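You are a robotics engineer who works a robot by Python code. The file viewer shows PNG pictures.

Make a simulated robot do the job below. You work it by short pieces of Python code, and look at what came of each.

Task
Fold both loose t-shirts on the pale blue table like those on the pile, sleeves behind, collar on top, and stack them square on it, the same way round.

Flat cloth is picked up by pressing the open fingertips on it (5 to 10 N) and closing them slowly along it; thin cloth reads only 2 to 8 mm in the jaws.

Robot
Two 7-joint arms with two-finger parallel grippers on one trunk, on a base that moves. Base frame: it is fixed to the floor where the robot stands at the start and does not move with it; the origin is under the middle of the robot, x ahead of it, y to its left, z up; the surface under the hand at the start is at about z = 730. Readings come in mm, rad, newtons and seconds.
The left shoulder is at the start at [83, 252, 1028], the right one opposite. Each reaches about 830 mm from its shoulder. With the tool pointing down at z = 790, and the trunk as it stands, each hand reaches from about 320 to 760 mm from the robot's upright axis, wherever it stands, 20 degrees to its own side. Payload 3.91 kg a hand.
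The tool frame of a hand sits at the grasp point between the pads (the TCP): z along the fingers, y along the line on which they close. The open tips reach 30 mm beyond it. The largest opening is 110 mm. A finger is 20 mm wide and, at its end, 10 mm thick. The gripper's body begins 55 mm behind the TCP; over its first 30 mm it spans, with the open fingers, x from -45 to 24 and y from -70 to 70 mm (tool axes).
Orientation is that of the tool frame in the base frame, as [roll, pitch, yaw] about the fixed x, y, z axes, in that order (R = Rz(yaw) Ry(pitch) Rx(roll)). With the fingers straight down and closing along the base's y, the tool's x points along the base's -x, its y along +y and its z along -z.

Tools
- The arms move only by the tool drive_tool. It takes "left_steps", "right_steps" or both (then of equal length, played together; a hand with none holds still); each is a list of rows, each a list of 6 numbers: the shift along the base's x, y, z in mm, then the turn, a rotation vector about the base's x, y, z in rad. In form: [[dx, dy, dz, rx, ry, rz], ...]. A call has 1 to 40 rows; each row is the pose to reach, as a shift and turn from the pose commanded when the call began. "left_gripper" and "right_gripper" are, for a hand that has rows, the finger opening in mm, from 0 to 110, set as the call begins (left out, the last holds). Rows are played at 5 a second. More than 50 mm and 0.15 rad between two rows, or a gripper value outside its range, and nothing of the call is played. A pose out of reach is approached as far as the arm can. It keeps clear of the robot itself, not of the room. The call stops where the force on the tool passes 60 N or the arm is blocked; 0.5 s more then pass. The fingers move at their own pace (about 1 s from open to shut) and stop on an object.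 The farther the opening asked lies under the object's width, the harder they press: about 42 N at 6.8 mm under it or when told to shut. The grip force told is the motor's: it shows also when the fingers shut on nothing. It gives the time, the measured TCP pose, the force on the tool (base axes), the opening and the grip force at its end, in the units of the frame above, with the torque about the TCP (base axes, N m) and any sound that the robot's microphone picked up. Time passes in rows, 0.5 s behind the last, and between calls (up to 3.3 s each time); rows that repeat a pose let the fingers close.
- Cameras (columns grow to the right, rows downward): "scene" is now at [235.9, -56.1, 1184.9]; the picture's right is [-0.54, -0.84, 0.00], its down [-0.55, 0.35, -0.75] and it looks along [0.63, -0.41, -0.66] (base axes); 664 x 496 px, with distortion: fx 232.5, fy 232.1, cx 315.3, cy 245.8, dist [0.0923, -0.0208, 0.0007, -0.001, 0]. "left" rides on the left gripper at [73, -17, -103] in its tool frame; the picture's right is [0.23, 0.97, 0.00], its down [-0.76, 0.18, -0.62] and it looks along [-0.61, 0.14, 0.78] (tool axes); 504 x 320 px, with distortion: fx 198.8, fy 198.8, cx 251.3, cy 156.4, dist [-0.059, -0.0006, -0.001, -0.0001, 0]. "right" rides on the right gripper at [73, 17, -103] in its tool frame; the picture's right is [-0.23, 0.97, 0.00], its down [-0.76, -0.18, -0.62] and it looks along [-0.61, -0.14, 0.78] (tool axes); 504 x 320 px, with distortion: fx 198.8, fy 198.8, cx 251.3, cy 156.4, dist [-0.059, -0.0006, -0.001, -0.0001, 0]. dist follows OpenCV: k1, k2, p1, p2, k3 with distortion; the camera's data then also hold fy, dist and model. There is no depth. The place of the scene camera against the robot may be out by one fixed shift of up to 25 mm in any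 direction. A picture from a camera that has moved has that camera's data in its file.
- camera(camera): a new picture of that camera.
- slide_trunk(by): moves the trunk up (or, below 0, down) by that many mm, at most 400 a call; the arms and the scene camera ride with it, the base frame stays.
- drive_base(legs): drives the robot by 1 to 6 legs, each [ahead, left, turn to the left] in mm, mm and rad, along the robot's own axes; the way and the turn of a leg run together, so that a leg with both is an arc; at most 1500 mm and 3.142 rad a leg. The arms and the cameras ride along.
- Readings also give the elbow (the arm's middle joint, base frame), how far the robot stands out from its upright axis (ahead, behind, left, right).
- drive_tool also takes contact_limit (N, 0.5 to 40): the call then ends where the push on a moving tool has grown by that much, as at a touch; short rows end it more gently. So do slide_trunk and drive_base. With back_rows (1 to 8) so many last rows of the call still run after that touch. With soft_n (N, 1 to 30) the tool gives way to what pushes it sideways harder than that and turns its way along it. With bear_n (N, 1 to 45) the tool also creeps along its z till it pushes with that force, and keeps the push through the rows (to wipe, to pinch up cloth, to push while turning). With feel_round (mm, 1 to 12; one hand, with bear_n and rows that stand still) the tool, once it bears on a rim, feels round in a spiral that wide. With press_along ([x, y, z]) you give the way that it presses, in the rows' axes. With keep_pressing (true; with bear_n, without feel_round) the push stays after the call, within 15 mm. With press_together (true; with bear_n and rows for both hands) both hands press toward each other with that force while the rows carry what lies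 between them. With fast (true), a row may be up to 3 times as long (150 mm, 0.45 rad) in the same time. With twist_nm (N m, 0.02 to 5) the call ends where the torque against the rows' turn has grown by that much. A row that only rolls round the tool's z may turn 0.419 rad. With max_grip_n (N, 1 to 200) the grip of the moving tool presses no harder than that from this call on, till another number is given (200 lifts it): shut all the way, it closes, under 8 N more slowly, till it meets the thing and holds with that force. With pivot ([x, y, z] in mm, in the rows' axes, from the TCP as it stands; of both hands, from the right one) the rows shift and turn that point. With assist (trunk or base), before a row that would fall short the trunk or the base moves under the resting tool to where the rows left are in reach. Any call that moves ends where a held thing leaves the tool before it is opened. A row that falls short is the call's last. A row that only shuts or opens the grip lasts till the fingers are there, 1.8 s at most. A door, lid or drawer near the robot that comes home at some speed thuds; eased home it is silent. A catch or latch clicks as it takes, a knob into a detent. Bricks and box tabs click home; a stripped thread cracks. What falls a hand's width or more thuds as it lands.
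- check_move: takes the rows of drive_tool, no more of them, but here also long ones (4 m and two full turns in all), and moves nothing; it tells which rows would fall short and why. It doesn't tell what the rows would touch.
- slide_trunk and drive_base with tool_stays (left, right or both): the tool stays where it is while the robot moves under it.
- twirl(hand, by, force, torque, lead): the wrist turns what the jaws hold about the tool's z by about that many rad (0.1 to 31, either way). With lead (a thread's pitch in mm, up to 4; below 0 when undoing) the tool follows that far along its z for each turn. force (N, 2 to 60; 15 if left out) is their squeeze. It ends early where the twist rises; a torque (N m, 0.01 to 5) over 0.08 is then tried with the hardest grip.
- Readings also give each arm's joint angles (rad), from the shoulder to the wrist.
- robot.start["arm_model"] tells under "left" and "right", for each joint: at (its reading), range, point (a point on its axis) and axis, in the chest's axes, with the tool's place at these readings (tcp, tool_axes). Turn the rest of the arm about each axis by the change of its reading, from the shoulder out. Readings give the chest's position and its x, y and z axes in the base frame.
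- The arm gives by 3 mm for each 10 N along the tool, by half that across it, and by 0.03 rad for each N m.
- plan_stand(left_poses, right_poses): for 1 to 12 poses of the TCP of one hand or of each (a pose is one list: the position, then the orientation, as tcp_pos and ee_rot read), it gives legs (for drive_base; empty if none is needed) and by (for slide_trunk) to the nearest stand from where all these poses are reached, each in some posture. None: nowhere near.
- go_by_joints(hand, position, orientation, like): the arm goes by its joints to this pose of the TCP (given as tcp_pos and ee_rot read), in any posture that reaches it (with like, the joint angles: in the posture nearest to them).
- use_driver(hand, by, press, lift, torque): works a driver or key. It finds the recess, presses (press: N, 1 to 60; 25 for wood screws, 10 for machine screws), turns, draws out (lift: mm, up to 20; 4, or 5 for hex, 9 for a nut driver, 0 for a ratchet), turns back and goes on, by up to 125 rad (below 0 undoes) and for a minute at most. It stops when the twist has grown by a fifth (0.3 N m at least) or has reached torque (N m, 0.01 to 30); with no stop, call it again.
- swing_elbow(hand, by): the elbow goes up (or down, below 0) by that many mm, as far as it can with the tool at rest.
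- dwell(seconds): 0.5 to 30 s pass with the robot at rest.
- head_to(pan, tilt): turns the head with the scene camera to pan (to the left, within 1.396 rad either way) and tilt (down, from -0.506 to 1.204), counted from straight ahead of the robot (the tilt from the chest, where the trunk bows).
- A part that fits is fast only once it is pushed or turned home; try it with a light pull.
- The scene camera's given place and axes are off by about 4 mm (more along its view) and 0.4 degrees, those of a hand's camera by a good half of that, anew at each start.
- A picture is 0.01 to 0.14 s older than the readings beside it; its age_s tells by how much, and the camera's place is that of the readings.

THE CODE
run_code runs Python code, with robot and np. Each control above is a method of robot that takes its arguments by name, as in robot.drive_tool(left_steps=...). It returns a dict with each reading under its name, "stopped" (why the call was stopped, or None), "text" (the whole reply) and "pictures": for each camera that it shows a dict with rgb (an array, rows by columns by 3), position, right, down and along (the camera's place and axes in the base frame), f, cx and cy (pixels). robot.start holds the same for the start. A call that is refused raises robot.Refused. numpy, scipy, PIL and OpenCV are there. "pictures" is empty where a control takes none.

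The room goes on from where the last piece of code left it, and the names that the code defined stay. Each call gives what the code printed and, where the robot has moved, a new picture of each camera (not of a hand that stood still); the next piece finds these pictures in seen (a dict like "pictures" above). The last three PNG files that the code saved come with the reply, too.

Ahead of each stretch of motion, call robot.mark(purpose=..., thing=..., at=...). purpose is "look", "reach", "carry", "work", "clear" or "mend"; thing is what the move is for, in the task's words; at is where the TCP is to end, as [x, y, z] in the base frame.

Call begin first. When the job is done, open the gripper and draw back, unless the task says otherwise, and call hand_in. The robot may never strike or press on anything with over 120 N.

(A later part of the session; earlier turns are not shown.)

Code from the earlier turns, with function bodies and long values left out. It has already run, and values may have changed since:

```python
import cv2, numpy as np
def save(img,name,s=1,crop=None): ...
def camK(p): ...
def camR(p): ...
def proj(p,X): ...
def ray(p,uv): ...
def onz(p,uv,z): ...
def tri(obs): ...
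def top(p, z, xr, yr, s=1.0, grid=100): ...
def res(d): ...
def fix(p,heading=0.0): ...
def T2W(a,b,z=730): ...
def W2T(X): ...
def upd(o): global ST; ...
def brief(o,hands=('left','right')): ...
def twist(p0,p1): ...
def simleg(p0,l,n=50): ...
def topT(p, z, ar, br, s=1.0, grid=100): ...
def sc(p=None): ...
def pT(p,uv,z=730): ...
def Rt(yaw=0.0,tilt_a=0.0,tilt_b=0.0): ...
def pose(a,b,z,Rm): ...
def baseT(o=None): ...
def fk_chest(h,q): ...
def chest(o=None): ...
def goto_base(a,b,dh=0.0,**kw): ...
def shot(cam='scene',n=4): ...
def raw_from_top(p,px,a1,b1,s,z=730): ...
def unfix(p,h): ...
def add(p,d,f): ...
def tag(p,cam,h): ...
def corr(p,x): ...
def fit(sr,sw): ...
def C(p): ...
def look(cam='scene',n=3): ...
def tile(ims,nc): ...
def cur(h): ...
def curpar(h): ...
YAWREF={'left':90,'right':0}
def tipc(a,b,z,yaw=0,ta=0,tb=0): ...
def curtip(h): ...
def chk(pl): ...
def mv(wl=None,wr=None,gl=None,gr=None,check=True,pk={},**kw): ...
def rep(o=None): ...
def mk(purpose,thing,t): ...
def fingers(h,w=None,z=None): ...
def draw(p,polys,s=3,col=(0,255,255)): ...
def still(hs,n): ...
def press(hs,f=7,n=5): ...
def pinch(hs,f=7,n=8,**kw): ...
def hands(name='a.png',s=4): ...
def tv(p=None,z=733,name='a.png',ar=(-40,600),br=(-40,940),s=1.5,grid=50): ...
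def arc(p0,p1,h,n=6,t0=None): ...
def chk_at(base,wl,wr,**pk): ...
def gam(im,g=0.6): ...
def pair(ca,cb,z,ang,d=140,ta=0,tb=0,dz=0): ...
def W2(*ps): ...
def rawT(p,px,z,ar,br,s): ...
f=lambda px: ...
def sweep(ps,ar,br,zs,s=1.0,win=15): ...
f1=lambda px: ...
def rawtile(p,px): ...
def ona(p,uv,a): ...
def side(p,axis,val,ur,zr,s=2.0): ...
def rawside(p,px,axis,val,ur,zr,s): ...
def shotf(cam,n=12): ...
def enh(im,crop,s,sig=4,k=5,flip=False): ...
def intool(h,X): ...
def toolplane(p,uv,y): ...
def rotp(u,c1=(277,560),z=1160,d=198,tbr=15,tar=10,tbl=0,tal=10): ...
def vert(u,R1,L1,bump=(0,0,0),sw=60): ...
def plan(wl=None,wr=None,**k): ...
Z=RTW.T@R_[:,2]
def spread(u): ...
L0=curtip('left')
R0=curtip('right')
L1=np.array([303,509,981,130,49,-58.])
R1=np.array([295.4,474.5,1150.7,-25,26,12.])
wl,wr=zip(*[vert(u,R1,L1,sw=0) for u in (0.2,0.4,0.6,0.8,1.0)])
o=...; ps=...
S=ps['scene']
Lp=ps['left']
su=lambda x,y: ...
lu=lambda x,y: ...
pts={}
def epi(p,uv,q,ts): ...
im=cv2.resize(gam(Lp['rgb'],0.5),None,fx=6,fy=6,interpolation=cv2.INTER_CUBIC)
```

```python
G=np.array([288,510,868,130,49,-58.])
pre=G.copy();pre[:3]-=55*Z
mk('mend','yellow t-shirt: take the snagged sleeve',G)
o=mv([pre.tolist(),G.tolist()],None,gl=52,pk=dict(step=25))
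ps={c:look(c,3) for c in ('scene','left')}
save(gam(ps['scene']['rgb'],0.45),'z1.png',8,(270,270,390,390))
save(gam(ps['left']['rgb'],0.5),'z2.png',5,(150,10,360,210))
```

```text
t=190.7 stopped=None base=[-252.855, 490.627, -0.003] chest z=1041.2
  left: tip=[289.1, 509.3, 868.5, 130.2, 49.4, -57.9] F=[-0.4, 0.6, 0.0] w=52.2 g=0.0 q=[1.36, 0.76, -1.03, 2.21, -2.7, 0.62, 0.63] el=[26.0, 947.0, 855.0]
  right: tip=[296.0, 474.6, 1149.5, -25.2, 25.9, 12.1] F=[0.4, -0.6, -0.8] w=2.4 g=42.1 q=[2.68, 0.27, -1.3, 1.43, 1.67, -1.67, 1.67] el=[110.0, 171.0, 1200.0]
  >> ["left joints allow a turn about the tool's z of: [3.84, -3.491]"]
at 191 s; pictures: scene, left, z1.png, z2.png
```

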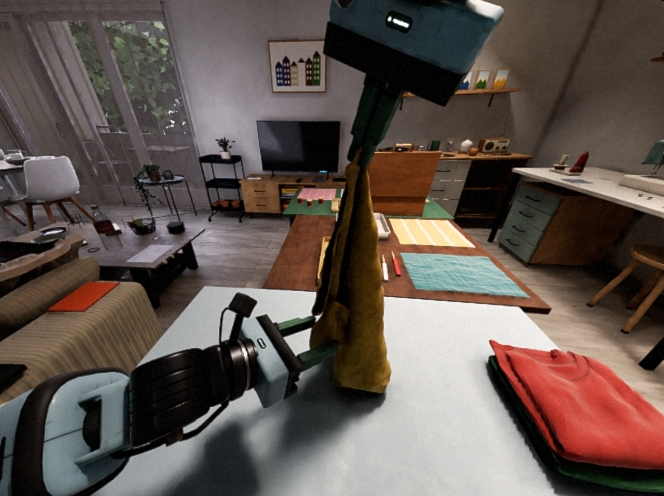

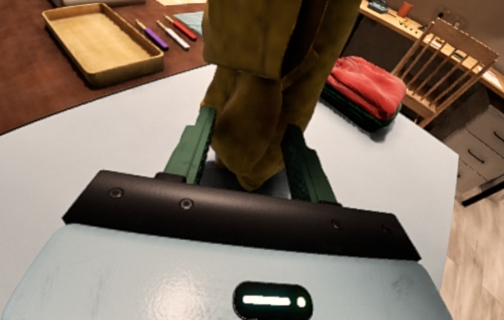

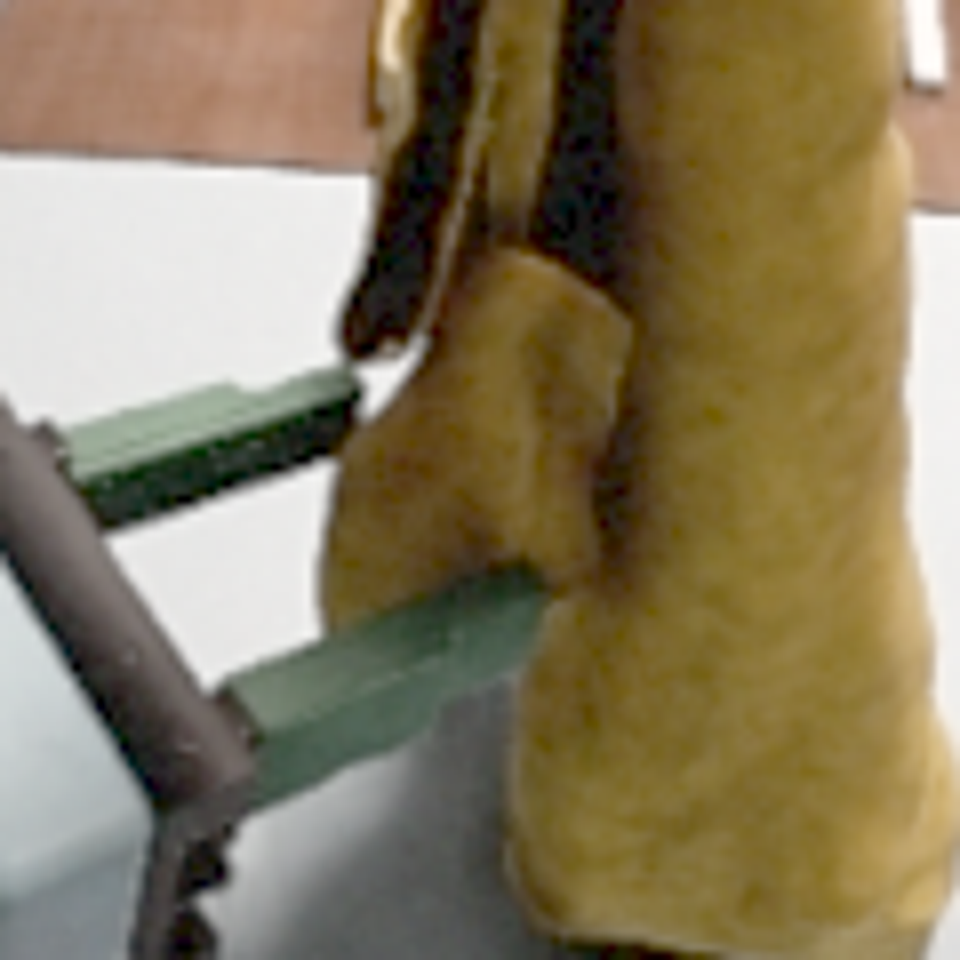

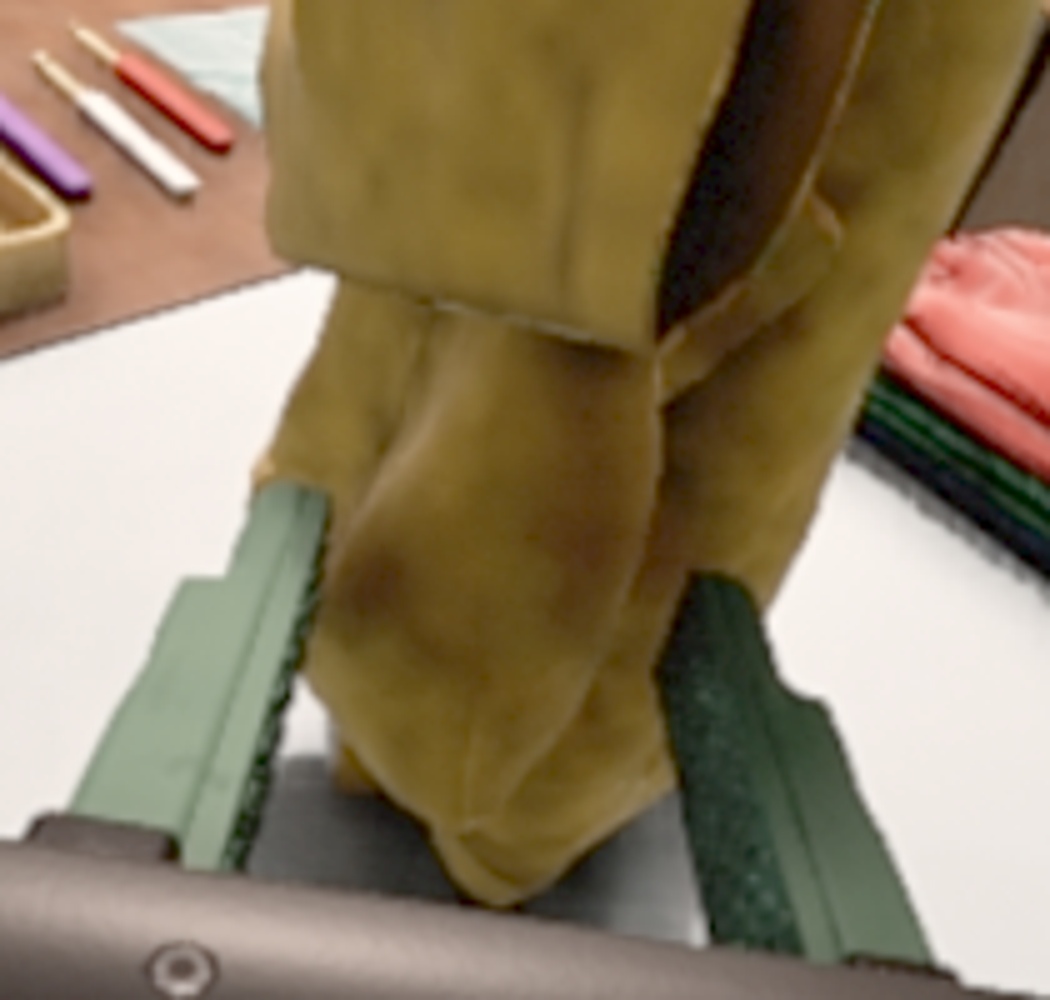

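```python
o=upd(robot.drive_tool(**still(['left'],6),left_gripper=0,max_grip_n=30)); rep(o)
t=curtip('left');t[:3]+=np.array([-12,12,-30])
mk('mend','yellow t-shirt: pull the snagged cuff off the body',t)
o=mv([t.tolist()],None,pk=dict(step=6,ease=False),contact_limit=10)
ps={c:look(c,3) for c in ('scene','left')}
save(gam(ps['scene']['rgb'],0.45),'z1.png',8,(270,270,390,390))
save(gam(ps['left']['rgb'],0.5),'z2.png',5,(150,10,360,210))
```

```text
t=193.7 stopped=None base=[-252.855, 490.627, -0.003] chest z=1040.8
  left: tip=[289.2, 509.3, 868.3, 130.2, 49.4, -57.9] F=[-0.6, 0.7, 0.1] w=4.0 g=25.8 q=[1.37, 0.76, -1.03, 2.21, -2.7, 0.62, 0.63] el=[27.0, 947.0, 854.0]
  right: tip=[296.0, 474.5, 1149.6, -25.2, 25.9, 12.1] F=[0.5, -0.8, -1.0] w=2.4 g=42.0 q=[2.69, 0.27, -1.3, 1.42, 1.67, -1.67, 1.66] el=[110.0, 171.0, 1200.0]
  >> ['left_mean force: [-0.45, 0.64, 0.02]', 'right_mean force: [0.58, -0.74, -0.98]', "left joints allow a turn about the tool's z of: [3.84, -3.491]"]
t=195.6 stopped=None base=[-252.895, 490.719, -0.003] chest z=1041.6
  left: tip=[277.2, 521.7, 840.4, 129.9, 49.5, -58.3] F=[-1.0, 0.7, 3.8] w=4.0 g=26.1 q=[1.14, 0.74, -0.87, 2.22, -2.66, 0.6, 0.44] el=[-13.0, 943.0, 816.0]
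  right: tip=[295.8, 474.9, 1148.4, -25.1, 25.6, 12.1] F=[1.0, -0.4, -4.4] w=2.4 g=42.2 q=[2.68, 0.27, -1.3, 1.43, 1.67, -1.67, 1.67] el=[111.0, 172.0, 1200.0]
  >> ["left joints allow a turn about the tool's z of: [3.665, -3.316]"]
at 196 s; pictures: scene, left, z1.png, z2.png
```

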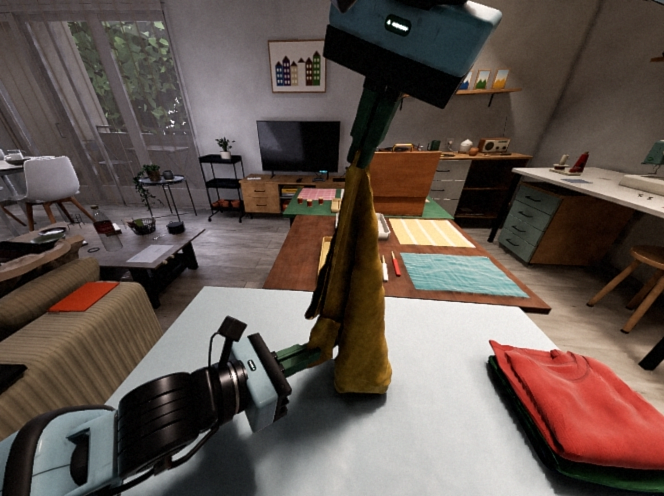

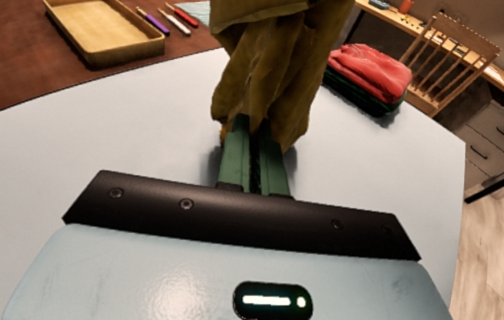

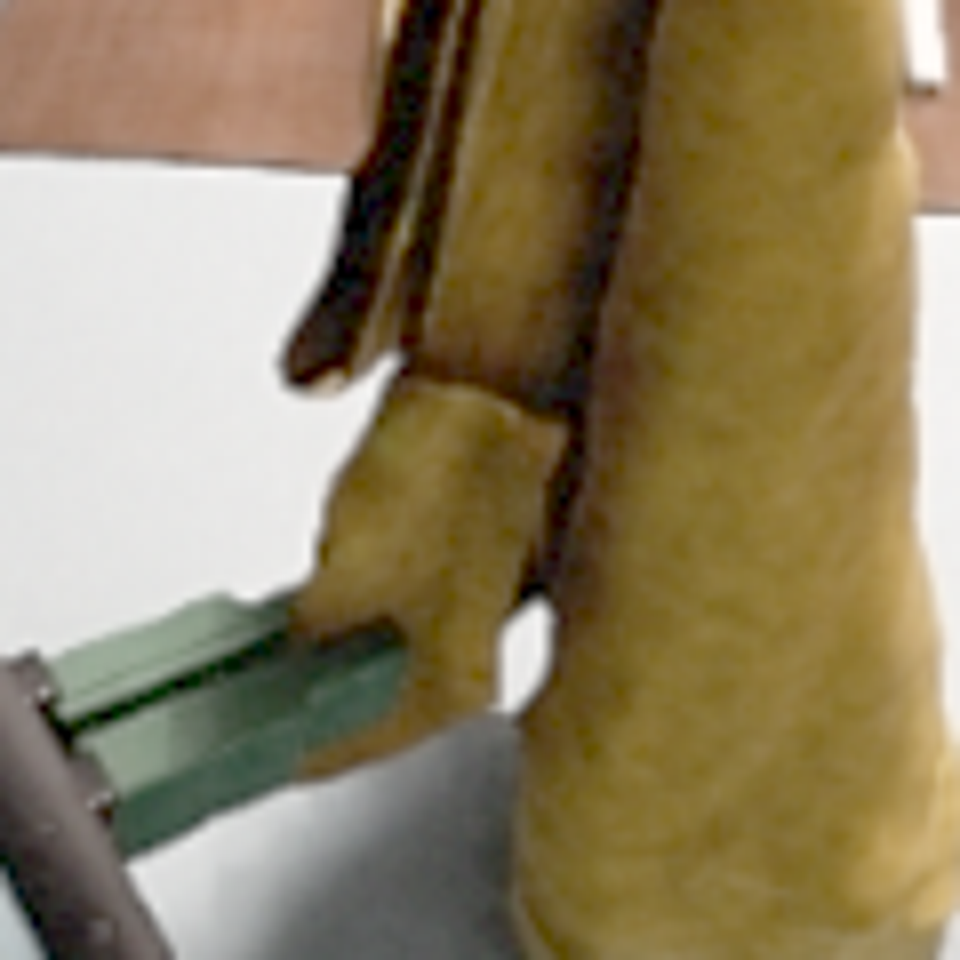

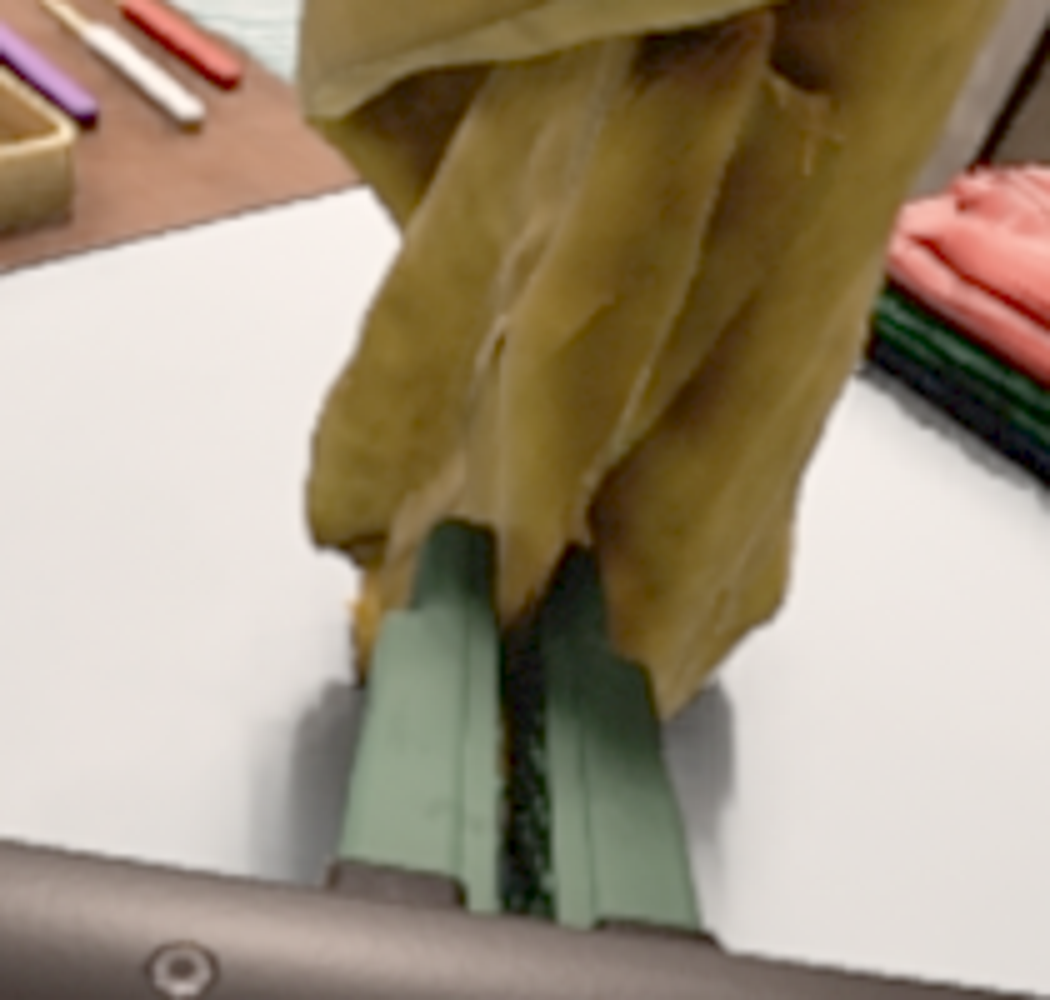

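```python
t=curtip('right');t[2]+=20
mk('mend','yellow t-shirt: pull the snagged cuff off the body',t)
o=mv(None,[t.tolist()],pk=dict(step=5,ease=False),contact_limit=10)
ps={c:look(c,3) for c in ('scene','left','right')}
save(gam(ps['scene']['rgb'],0.45),'z1.png',8,(270,270,390,390))
save(gam(ps['left']['rgb'],0.5),'z2.png',5,(150,0,360,200))
save(gam(ps['right']['rgb'],0.5),'z3.png',6,(120,0,320,140))
```

```text
t=197.1 stopped=None base=[-252.855, 490.627, -0.003] chest z=1041.6
  left: tip=[277.1, 521.1, 842.9, 129.9, 49.9, -58.7] F=[-1.9, 0.4, 8.9] w=4.0 g=25.7 q=[1.14, 0.73, -0.86, 2.22, -2.66, 0.59, 0.44] el=[-13.0, 943.0, 816.0]
  right: tip=[296.2, 474.2, 1167.0, -25.2, 25.5, 12.1] F=[1.7, -0.8, -9.2] w=2.4 g=42.8 q=[2.71, 0.24, -1.28, 1.36, 1.68, -1.7, 1.63] el=[107.0, 179.0, 1208.0]
  >> ["right joints allow a turn about the tool's z of: [1.396, -4.538]"]
at 198 s; pictures: scene, right, z1.png, z2.png, z3.png
```

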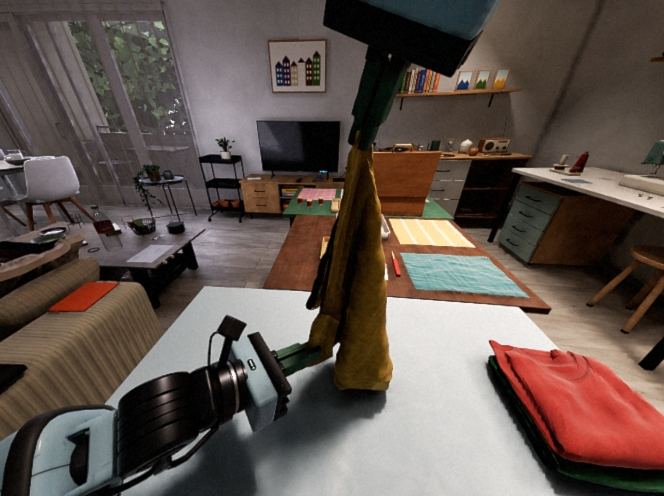

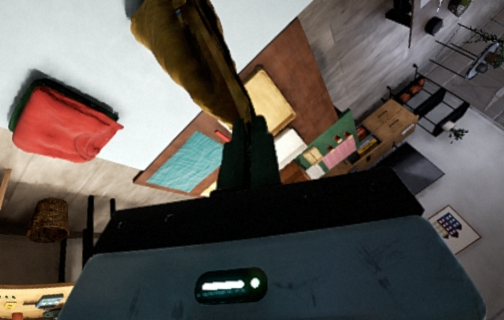

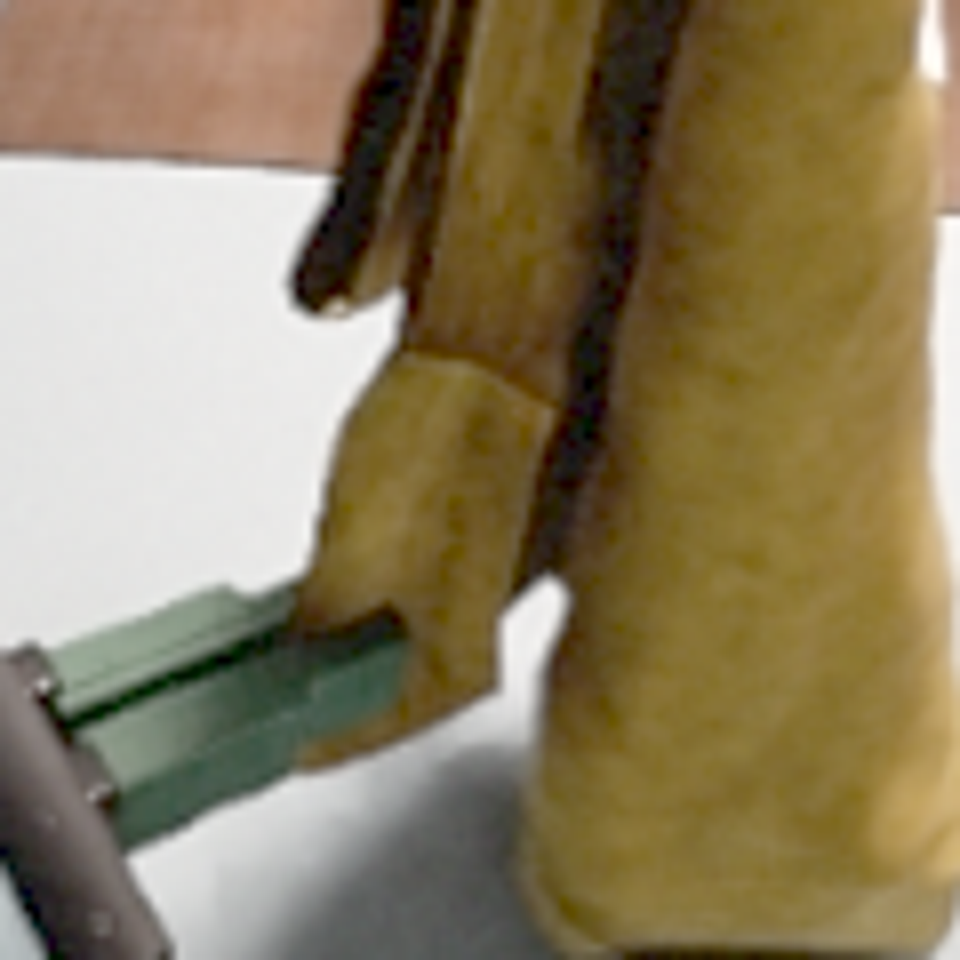

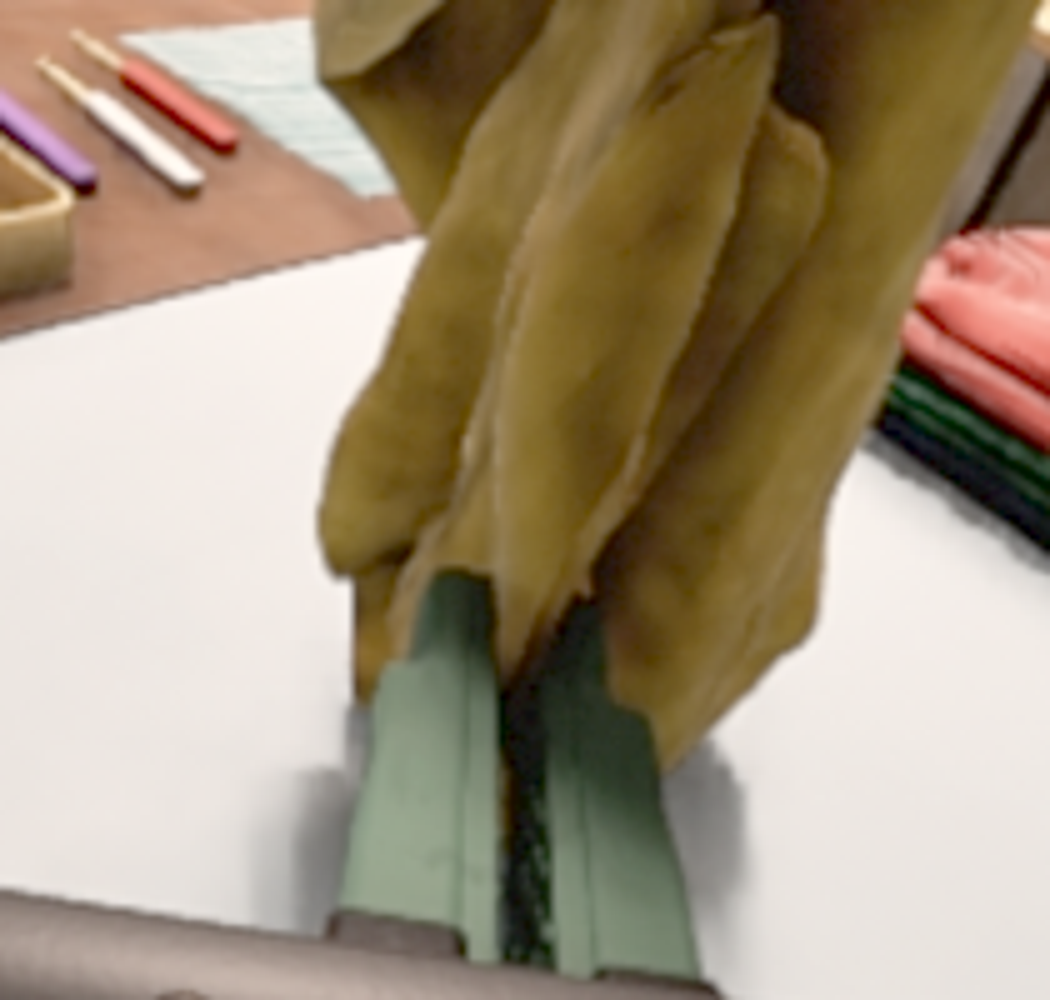

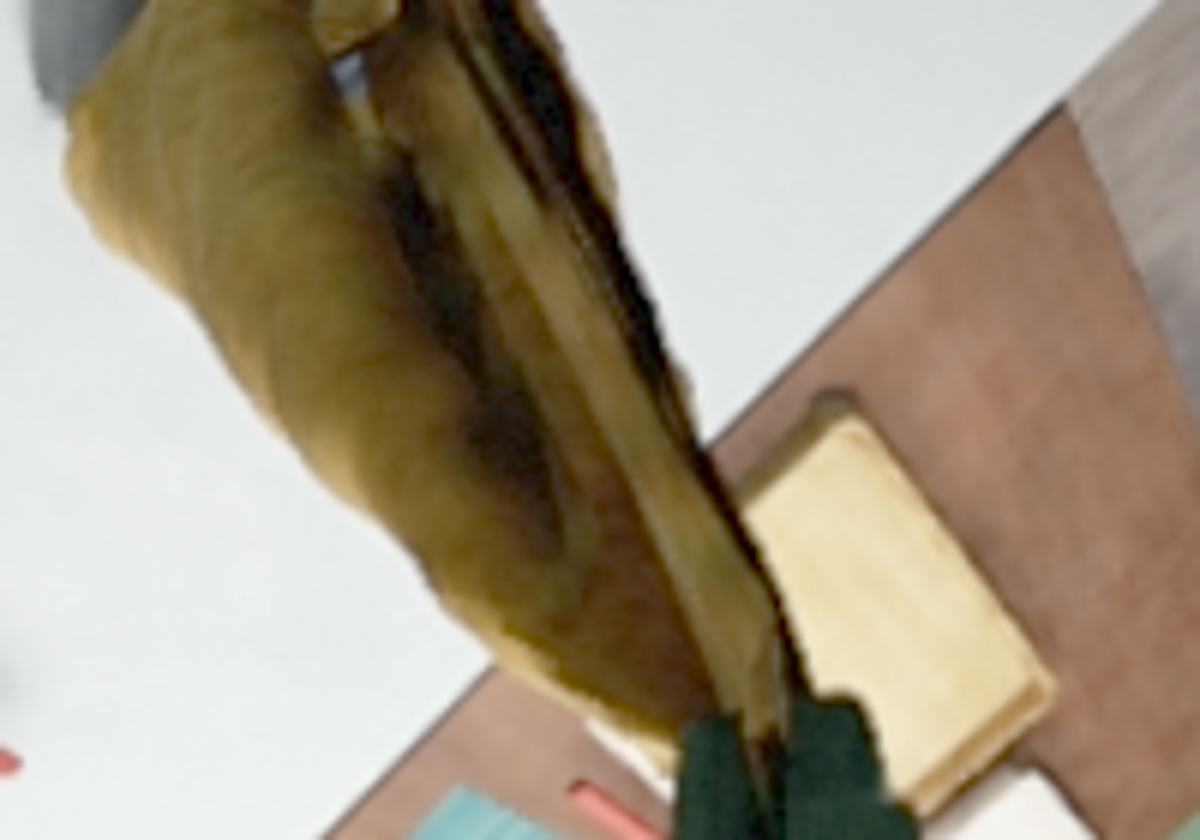

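```python
L0=curtip('left');R0=curtip('right')
print(np.linalg.norm(L0[:3]-R0[:3]), W2T(np.array([0,0,0.])))
def spread2(u,R1,L1,d=303):
    th0=np.arctan2(R0[2]-L0[2],L0[1]-R0[1]); th=th0*(1-u)
    Rr=R0+(R1-R0)*u; Ll=L0+(L1-L0)*u
    Ll[1]=Rr[1]+d*np.cos(th); Ll[2]=Rr[2]-d*np.sin(th)
    return Ll.tolist(),Rr.tolist()
YAWREF.update(left=110,right=-50)
for R1,L1 in [([260,338,1150,-90,5,45],[260,641,1150,90,5,-20]),([260,338,1150,-75,5,45],[260,641,1150,90,5,-20]),([260,338,1150,-60,5,40],[260,641,1150,90,5,-20])]:
    R1=np.array(R1,float);L1=np.array(L1,float)
    wl,wr=zip(*[spread2(u,R1,L1) for u in (0.1,0.25,0.4,0.6,0.8,1.0)])
    pl=plan(wl,wr); print(R1,len(pl['left_steps']),chk(pl)[:260])
```

```text
328.0326918144103 [ 258.2685385  -405.10043449    0.        ]
[ 260.  338. 1150.  -90.    5.   45.] 12 every row is in reach
[ 260.  338. 1150.  -75.    5.   45.] 10 every row is in reach
[ 260.  338. 1150.  -60.    5.   40.] 10 every row is in reach
at 198 s; pictures: scene
```

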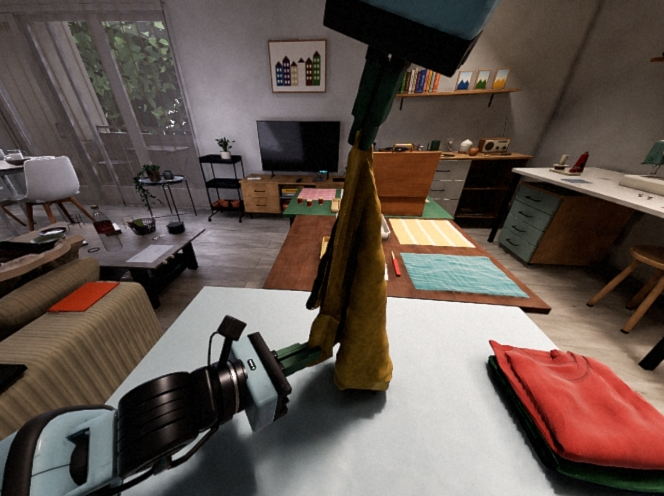

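```python
R1=np.array([260,338,1150,-85,5,45.]);L1=np.array([260,641,1150,90,5,-20.])
wl,wr=zip(*[spread2(u,R1,L1) for u in (0.1,0.25,0.4,0.6,0.8,1.0)])
mk('work','yellow t-shirt: spread it by one side',wl[-1])
o=mv(wl,wr,pk=dict(step=38))
if o:
    YAWREF.update(left=90,right=-60)
    ps={c:look(c,4) for c in ('scene','left','right')}
    save(side(ps['scene'],'a',260,(260,760),(720,1230),2.2),'z1.png')
```

```text
t=200.3 stopped=None base=[-252.946, 490.587, -0.003] chest z=1040.7
  left: tip=[259.2, 641.2, 1146.5, 90.3, 5.0, -18.5] F=[-3.1, 1.3, -0.4] w=4.0 g=25.8 q=[2.58, 0.6, -1.15, 1.44, -1.15, 1.91, -0.48] el=[96.0, 900.0, 1157.0]
  right: tip=[259.1, 337.6, 1152.4, -85.4, 5.3, 45.3] F=[1.6, -0.4, 1.3] w=2.4 g=42.0 q=[2.46, 0.79, -1.12, 1.55, 2.21, -1.52, 2.5] el=[67.0, 14.0, 1115.0]
  >> ["left joints allow a turn about the tool's z of: [2.443, -3.665]", "right joints allow a turn about the tool's z of: [0.524, -5.585]"]
at 202 s; pictures: scene, right, left, z1.png
```

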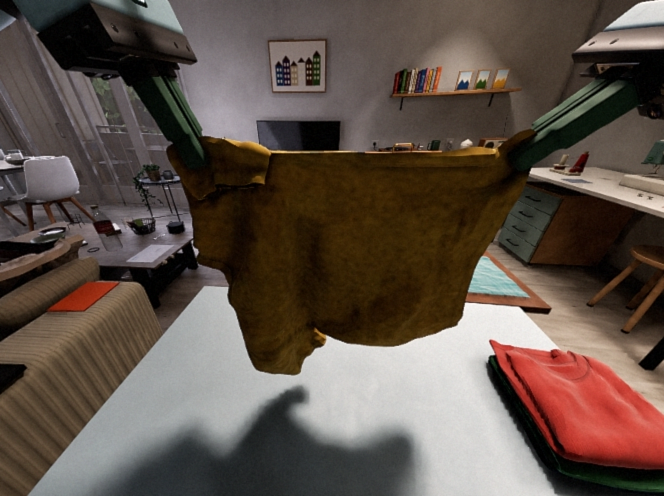

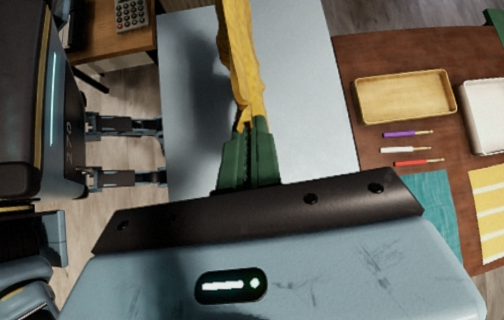

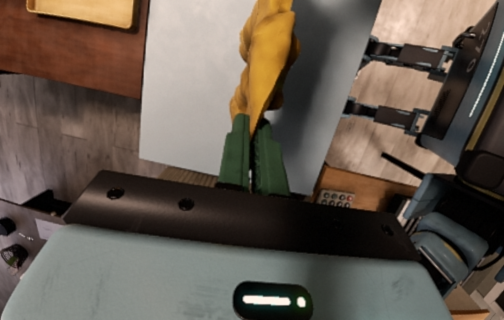

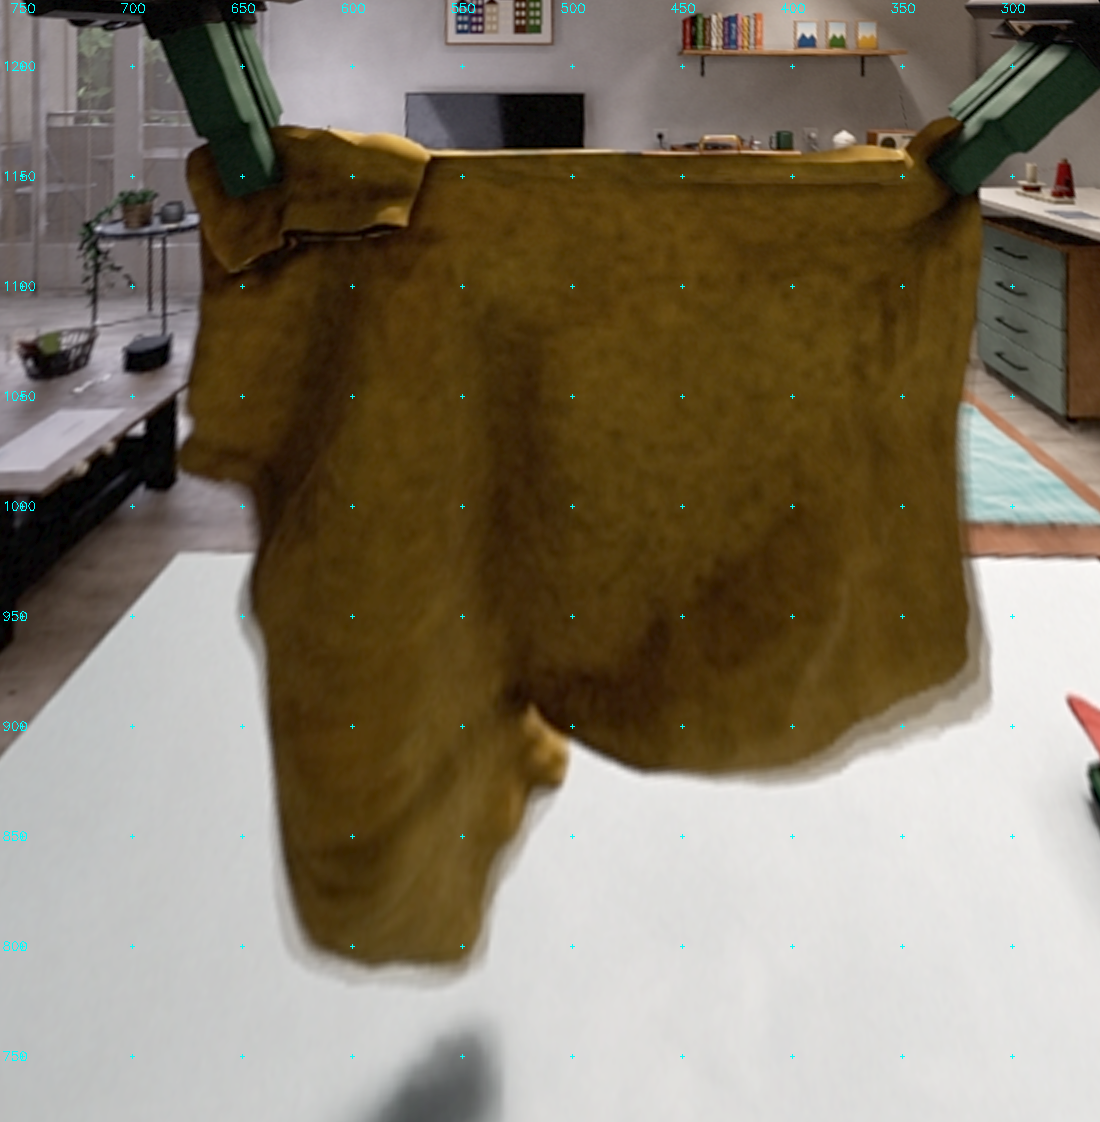

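```python
for _ in range(2): look('scene',3)
ps={c:look(c,5) for c in ('scene','left','right')}
S=ps['scene']
im=np.clip((S['rgb'].astype(float)/255)**0.5*330,0,255).astype(np.uint8)
save(im,'z1.png',7,(155,120,315,300))
save(gam(ps['left']['rgb'],0.8),'z2.png',7,(200,0,330,140))
save(gam(ps['right']['rgb'],0.8),'z3.png',7,(180,0,310,150))
```

```text
at 203 s; pictures: z1.png, z2.png, z3.png
```

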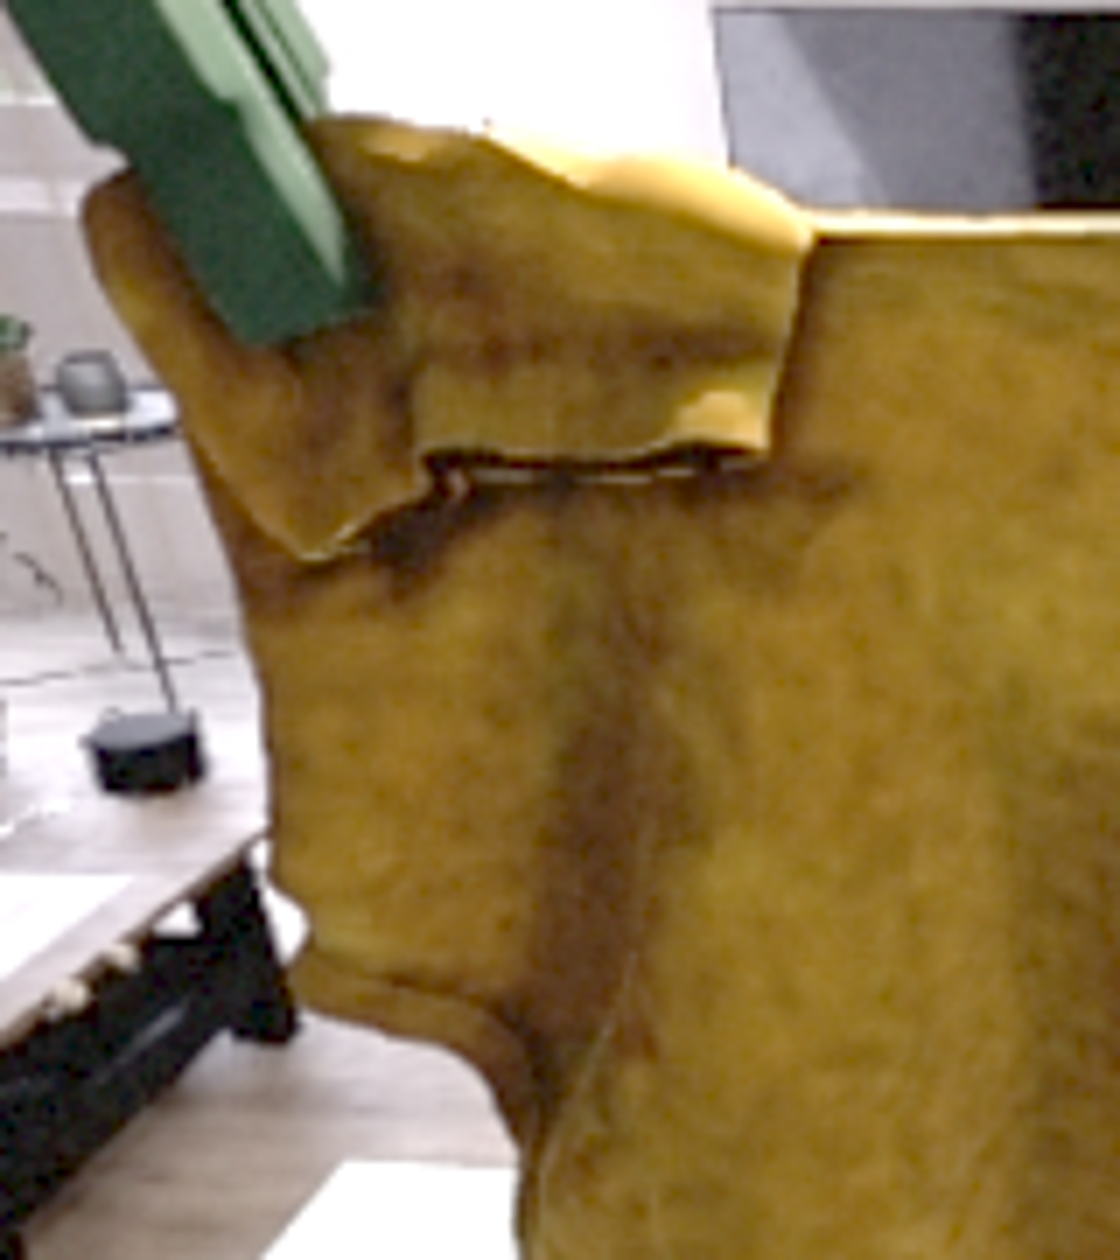

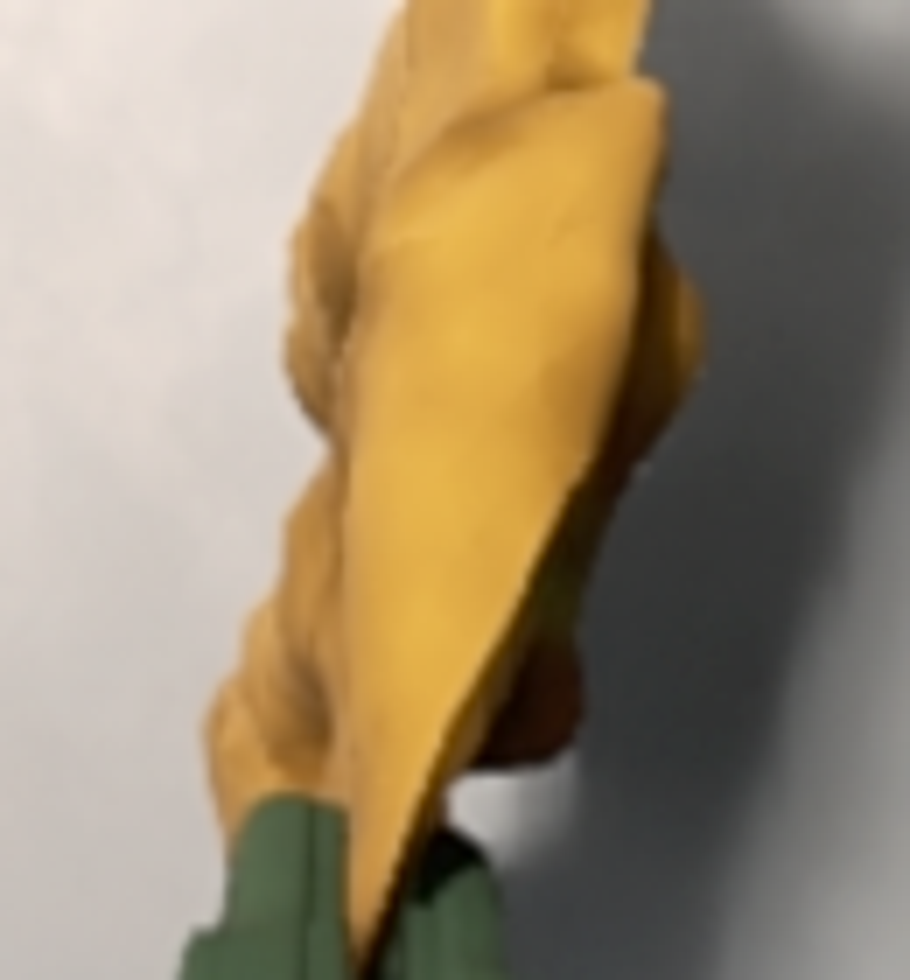

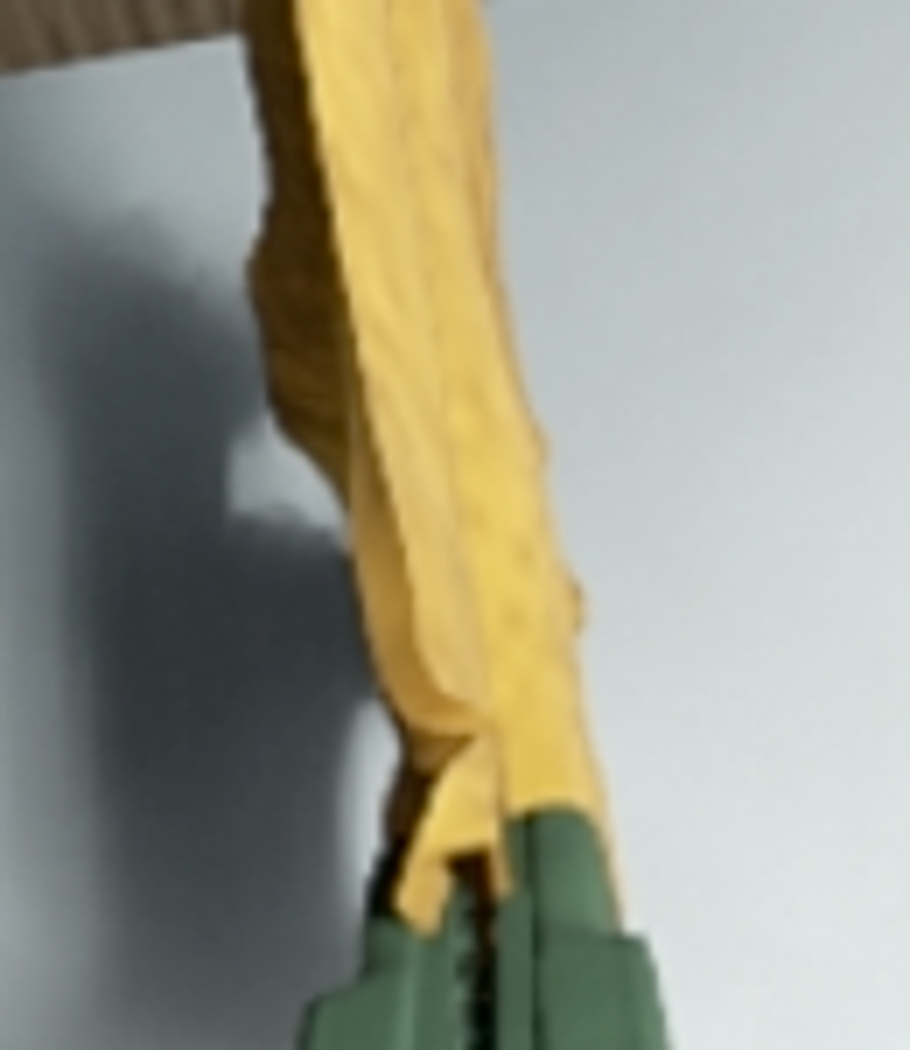

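```python
def laypath(a0,z0,ta0,bl=610,d=303,aend=420):
    P=[(140,1140,ta0*0.6),(a0,z0,ta0)]
    Q=[(a0+45,1070,ta0),(a0+130,990,ta0),(a0+230,890,-35),(a0+320,800,-30),(aend-40,765,-28),(aend,752,-25)]
    f=lambda X:([[a,bl,z,90,ta,-20+10*(1150-z)/400] for a,z,ta in X],[[a,bl-d,z,-85,ta,45-20*(1150-z)/400] for a,z,ta in X])
    return f(P),f(Q)
for a0,z0,ta0 in [(10,1110,-40),(10,1110,-25),(30,1110,-35),(50,1110,-30)]:
    (l1,r1),(l2,r2)=laypath(a0,z0,ta0)
    for base in ((-253,490.6),(-253,460),(-290,460)):
        print(a0,ta0,base,chk_at(base,l1+l2,r1+r2)[0],chk_at(base,l1+l2,r1+r2)[1][:330])
```

```text
10 -40 (-253, 490.6) 24 left hand would fall short: row 22, 23, 24 (row 22: the arm is stretched; short by 6.0 mm and 0.0 rad; no clear posture reaches the last pose from here; it does with the base 100.0 mm ahead and 0.0 to the left; it does with the tool turned by [-0.471, 0.192, 0.087] rad about the base axes; with assist the robot looks for a place
10 -40 (-253, 460) 24 left hand would fall short: row 23, 24 (row 23: the arm is stretched; short by 30.0 mm and 0.017 rad; the last pose is in reach with the trunk moved by -200.0 mm; with assist the robot looks for a place from which the rows are in reach)
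right hand would fall short: row 22, 23, 24 (row 22: the arm is stretched; short by 3.0 mm an
10 -40 (-290, 460) 24 left hand would fall short: row 21, 22, 23, 24 (row 21: joint 6 at its end (1 is at the shoulder); short by 20.0 mm and 0.017 rad; no clear posture reaches the last pose from here; it does with the base 100.0 mm ahead and 0.0 to the left and the trunk moved by -150.0; with assist the robot looks for a place from which the rows a
10 -25 (-253, 490.6) 21 left hand would fall short: row 20, 21 (row 20: the arm is stretched; short by 32.0 mm and 0.017 rad; no clear posture reaches the last pose from here; it does with the base 100.0 mm ahead and 0.0 to the left; it does with the tool turned by [-0.471, 0.192, 0.087] rad about the base axes; with assist the robot looks for a place 
10 -25 (-253, 460) 21 left hand would fall short: row 20, 21 (row 20: the arm is stretched; short by 28.0 mm and 0.017 rad; the last pose is in reach with the trunk moved by -200.0 mm; with assist the robot looks for a place from which the rows are in reach)
right hand would fall short: row 20, 21 (row 20: the arm is stretched; short by 29.0 mm and 0
10 -25 (-290, 460) 21 left hand would fall short: row 18, 19, 20, 21 (row 18: the arm is stretched; short by 11.0 mm and 0.0 rad; no clear posture reaches the last pose from here; it does with the base 100.0 mm ahead and 0.0 to the left and the trunk moved by -150.0; with assist the robot looks for a place from which the rows are in reach)
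right hand
30 -35 (-253, 490.6) 21 left hand would fall short: row 19, 20, 21 (row 19: the arm is stretched; short by 8.0 mm and 0.0 rad; no clear posture reaches the last pose from here; it does with the base 100.0 mm ahead and 0.0 to the left; it does with the tool turned by [-0.471, 0.192, 0.087] rad about the base axes; with assist the robot looks for a place
30 -35 (-253, 460) 21 left hand would fall short: row 20, 21 (row 20: the arm is stretched; short by 31.0 mm and 0.035 rad; the last pose is in reach with the trunk moved by -200.0 mm; with assist the robot looks for a place from which the rows are in reach)
right hand would fall short: row 19, 20, 21 (row 19: the arm is stretched; short by 4.0 mm an
30 -35 (-290, 460) 21 left hand would fall short: row 18, 19, 20, 21 (row 18: joint 6 at its end (1 is at the shoulder); short by 31.0 mm and 0.035 rad; no clear posture reaches the last pose from here; it does with the base 100.0 mm ahead and 0.0 to the left and the trunk moved by -150.0; with assist the robot looks for a place from which the rows a
50 -30 (-253, 490.6) 19 left hand would fall short: row 17, 18, 19 (row 17: the arm is stretched; short by 36.0 mm and 0.035 rad; no clear posture reaches the last pose from here; it does with the base 100.0 mm ahead and 0.0 to the left; it does with the tool turned by [-0.471, 0.192, 0.087] rad about the base axes; with assist the robot looks for a pl
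50 -30 (-253, 460) 19 left hand would fall short: row 17, 18, 19 (row 17: joint 6 at its end (1 is at the shoulder); short by 27.0 mm and 0.017 rad; the last pose is in reach with the trunk moved by -200.0 mm; with assist the robot looks for a place from which the rows are in reach)
right hand would fall short: row 17, 18, 19 (row 17: joint 6 at its 
50 -30 (-290, 460) 19 left hand would fall short: row 15, 16, 17, 18, 19 (row 15: joint 6 at its end (1 is at the shoulder); short by 20.0 mm and 0.017 rad; no clear posture reaches the last pose from here; it does with the base 100.0 mm ahead and 0.0 to the left and the trunk moved by -150.0; with assist the robot looks for a place from which the ro
at 203 s; pictures: scene
```

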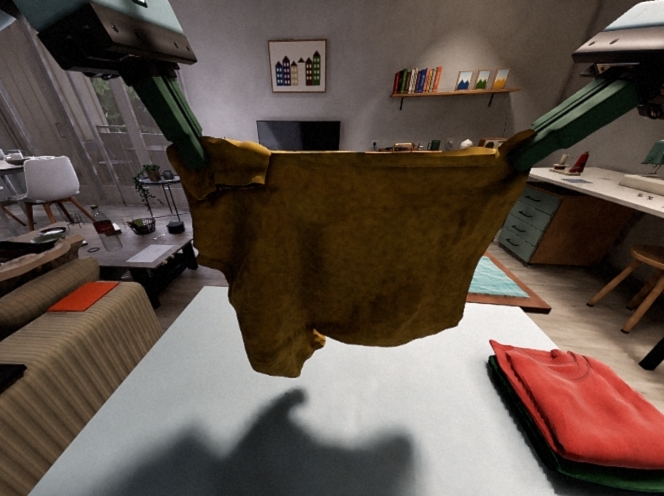

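```python
def laypath(a0,z0,ta0,bl=612,d=303,aend=415,tae=-8):
    P=[(140,1140,ta0*0.6),(a0,z0,ta0)]
    Q=[(a0+45,1070,ta0),(a0+130,990,ta0),(a0+230,890,-32),(a0+315,805,-22),(aend-35,768,tae-5),(aend,752,tae)]
    f=lambda X:([[a,bl,z,90,ta,-20+12*(1150-z)/400] for a,z,ta in X],[[a,bl-d,z,-85,ta,45-25*(1150-z)/400] for a,z,ta in X])
    return f(P),f(Q)
for a0,z0,ta0,ae,tae in [(10,1110,-40,415,-8),(10,1110,-40,415,0),(10,1110,-40,420,-15)]:
    (l1,r1),(l2,r2)=laypath(a0,z0,ta0,aend=ae,tae=tae)
    for base in ((-253,490.6),(-230,470),(-210,460)):
        n,t=chk_at(base,l1+l2,r1+r2);print(a0,ta0,ae,tae,base,n,[x[:130] for x in t.split('\n')])
```

```text
10 -40 415 -8 (-253, 490.6) 23 ['every row is in reach']
10 -40 415 -8 (-230, 470) 23 ['every row is in reach']
10 -40 415 -8 (-210, 460) 23 ['every row is in reach']
10 -40 415 0 (-253, 490.6) 24 ['every row is in reach']
10 -40 415 0 (-230, 470) 24 ['every row is in reach']
10 -40 415 0 (-210, 460) 24 ['every row is in reach']
10 -40 420 -15 (-253, 490.6) 24 ['left hand would fall short: row 24 (row 24: the arm is stretched; short by 25.0 mm and 0.07 rad; the last pose is in reach with th', 'right hand would fall short: row 24 (row 24: the arm is stretched; short by 19.0 mm and 0.052 rad; the last pose is in reach with ']
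10 -40 420 -15 (-230, 470) 24 ['every row is in reach']
10 -40 420 -15 (-210, 460) 24 ['right hand would fall short: row 9 (row 9: joint 5, 7 at its end (1 is at the shoulder); short by 13.0 mm and 0.017 rad; another p']
at 203 s; pictures: scene
```

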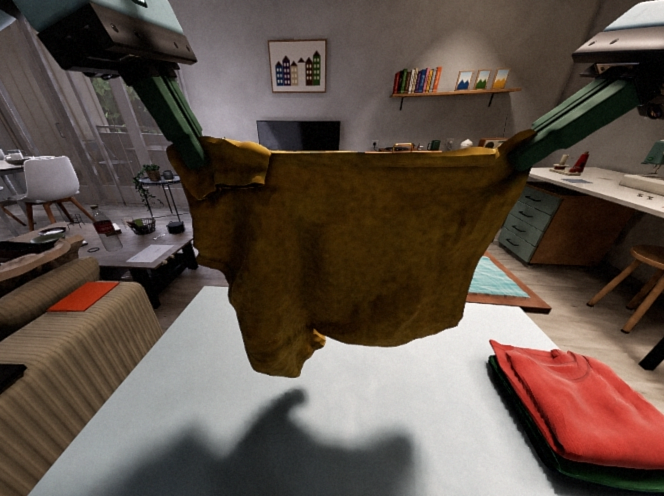

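```python
(l1,r1),(l2,r2)=laypath(12,1112,-40,aend=412,tae=-8)
o=upd(robot.head_to(pan=0.0,tilt=0.8))
mk('work','yellow t-shirt: lay it flat, back up',l2[-1])
o=mv(l1,r1,pk=dict(nmin=11))
ps={c:look(c,1) for c in ('scene','left','right')}
print(W2T(np.array(ps['scene']['position'])))
```

```text
t=207.0 stopped=None base=[-252.855, 490.627, -0.003] chest z=1041.6
  left: tip=[12.3, 611.8, 1112.4, 90.2, -39.9, -19.0] F=[-2.7, 1.3, -0.4] w=4.0 g=25.6 q=[2.49, 0.74, -1.18, 1.98, -0.32, 1.7, 0.06] el=[81.0, 941.0, 1126.0]
  right: tip=[12.5, 308.8, 1112.7, -84.9, -39.8, 42.5] F=[0.8, 0.4, 2.4] w=2.4 g=42.0 q=[2.17, 1.05, -0.88, 2.09, 2.86, -1.58, 2.93] el=[12.0, -45.0, 1050.0]
  >> ["left joints allow a turn about the tool's z of: [0.873, -3.316]", "right joints allow a turn about the tool's z of: [0.0, -6.283]"]
[ -12.40029193  483.62736278 1159.72880267]
at 207 s; pictures: scene, right, left
```

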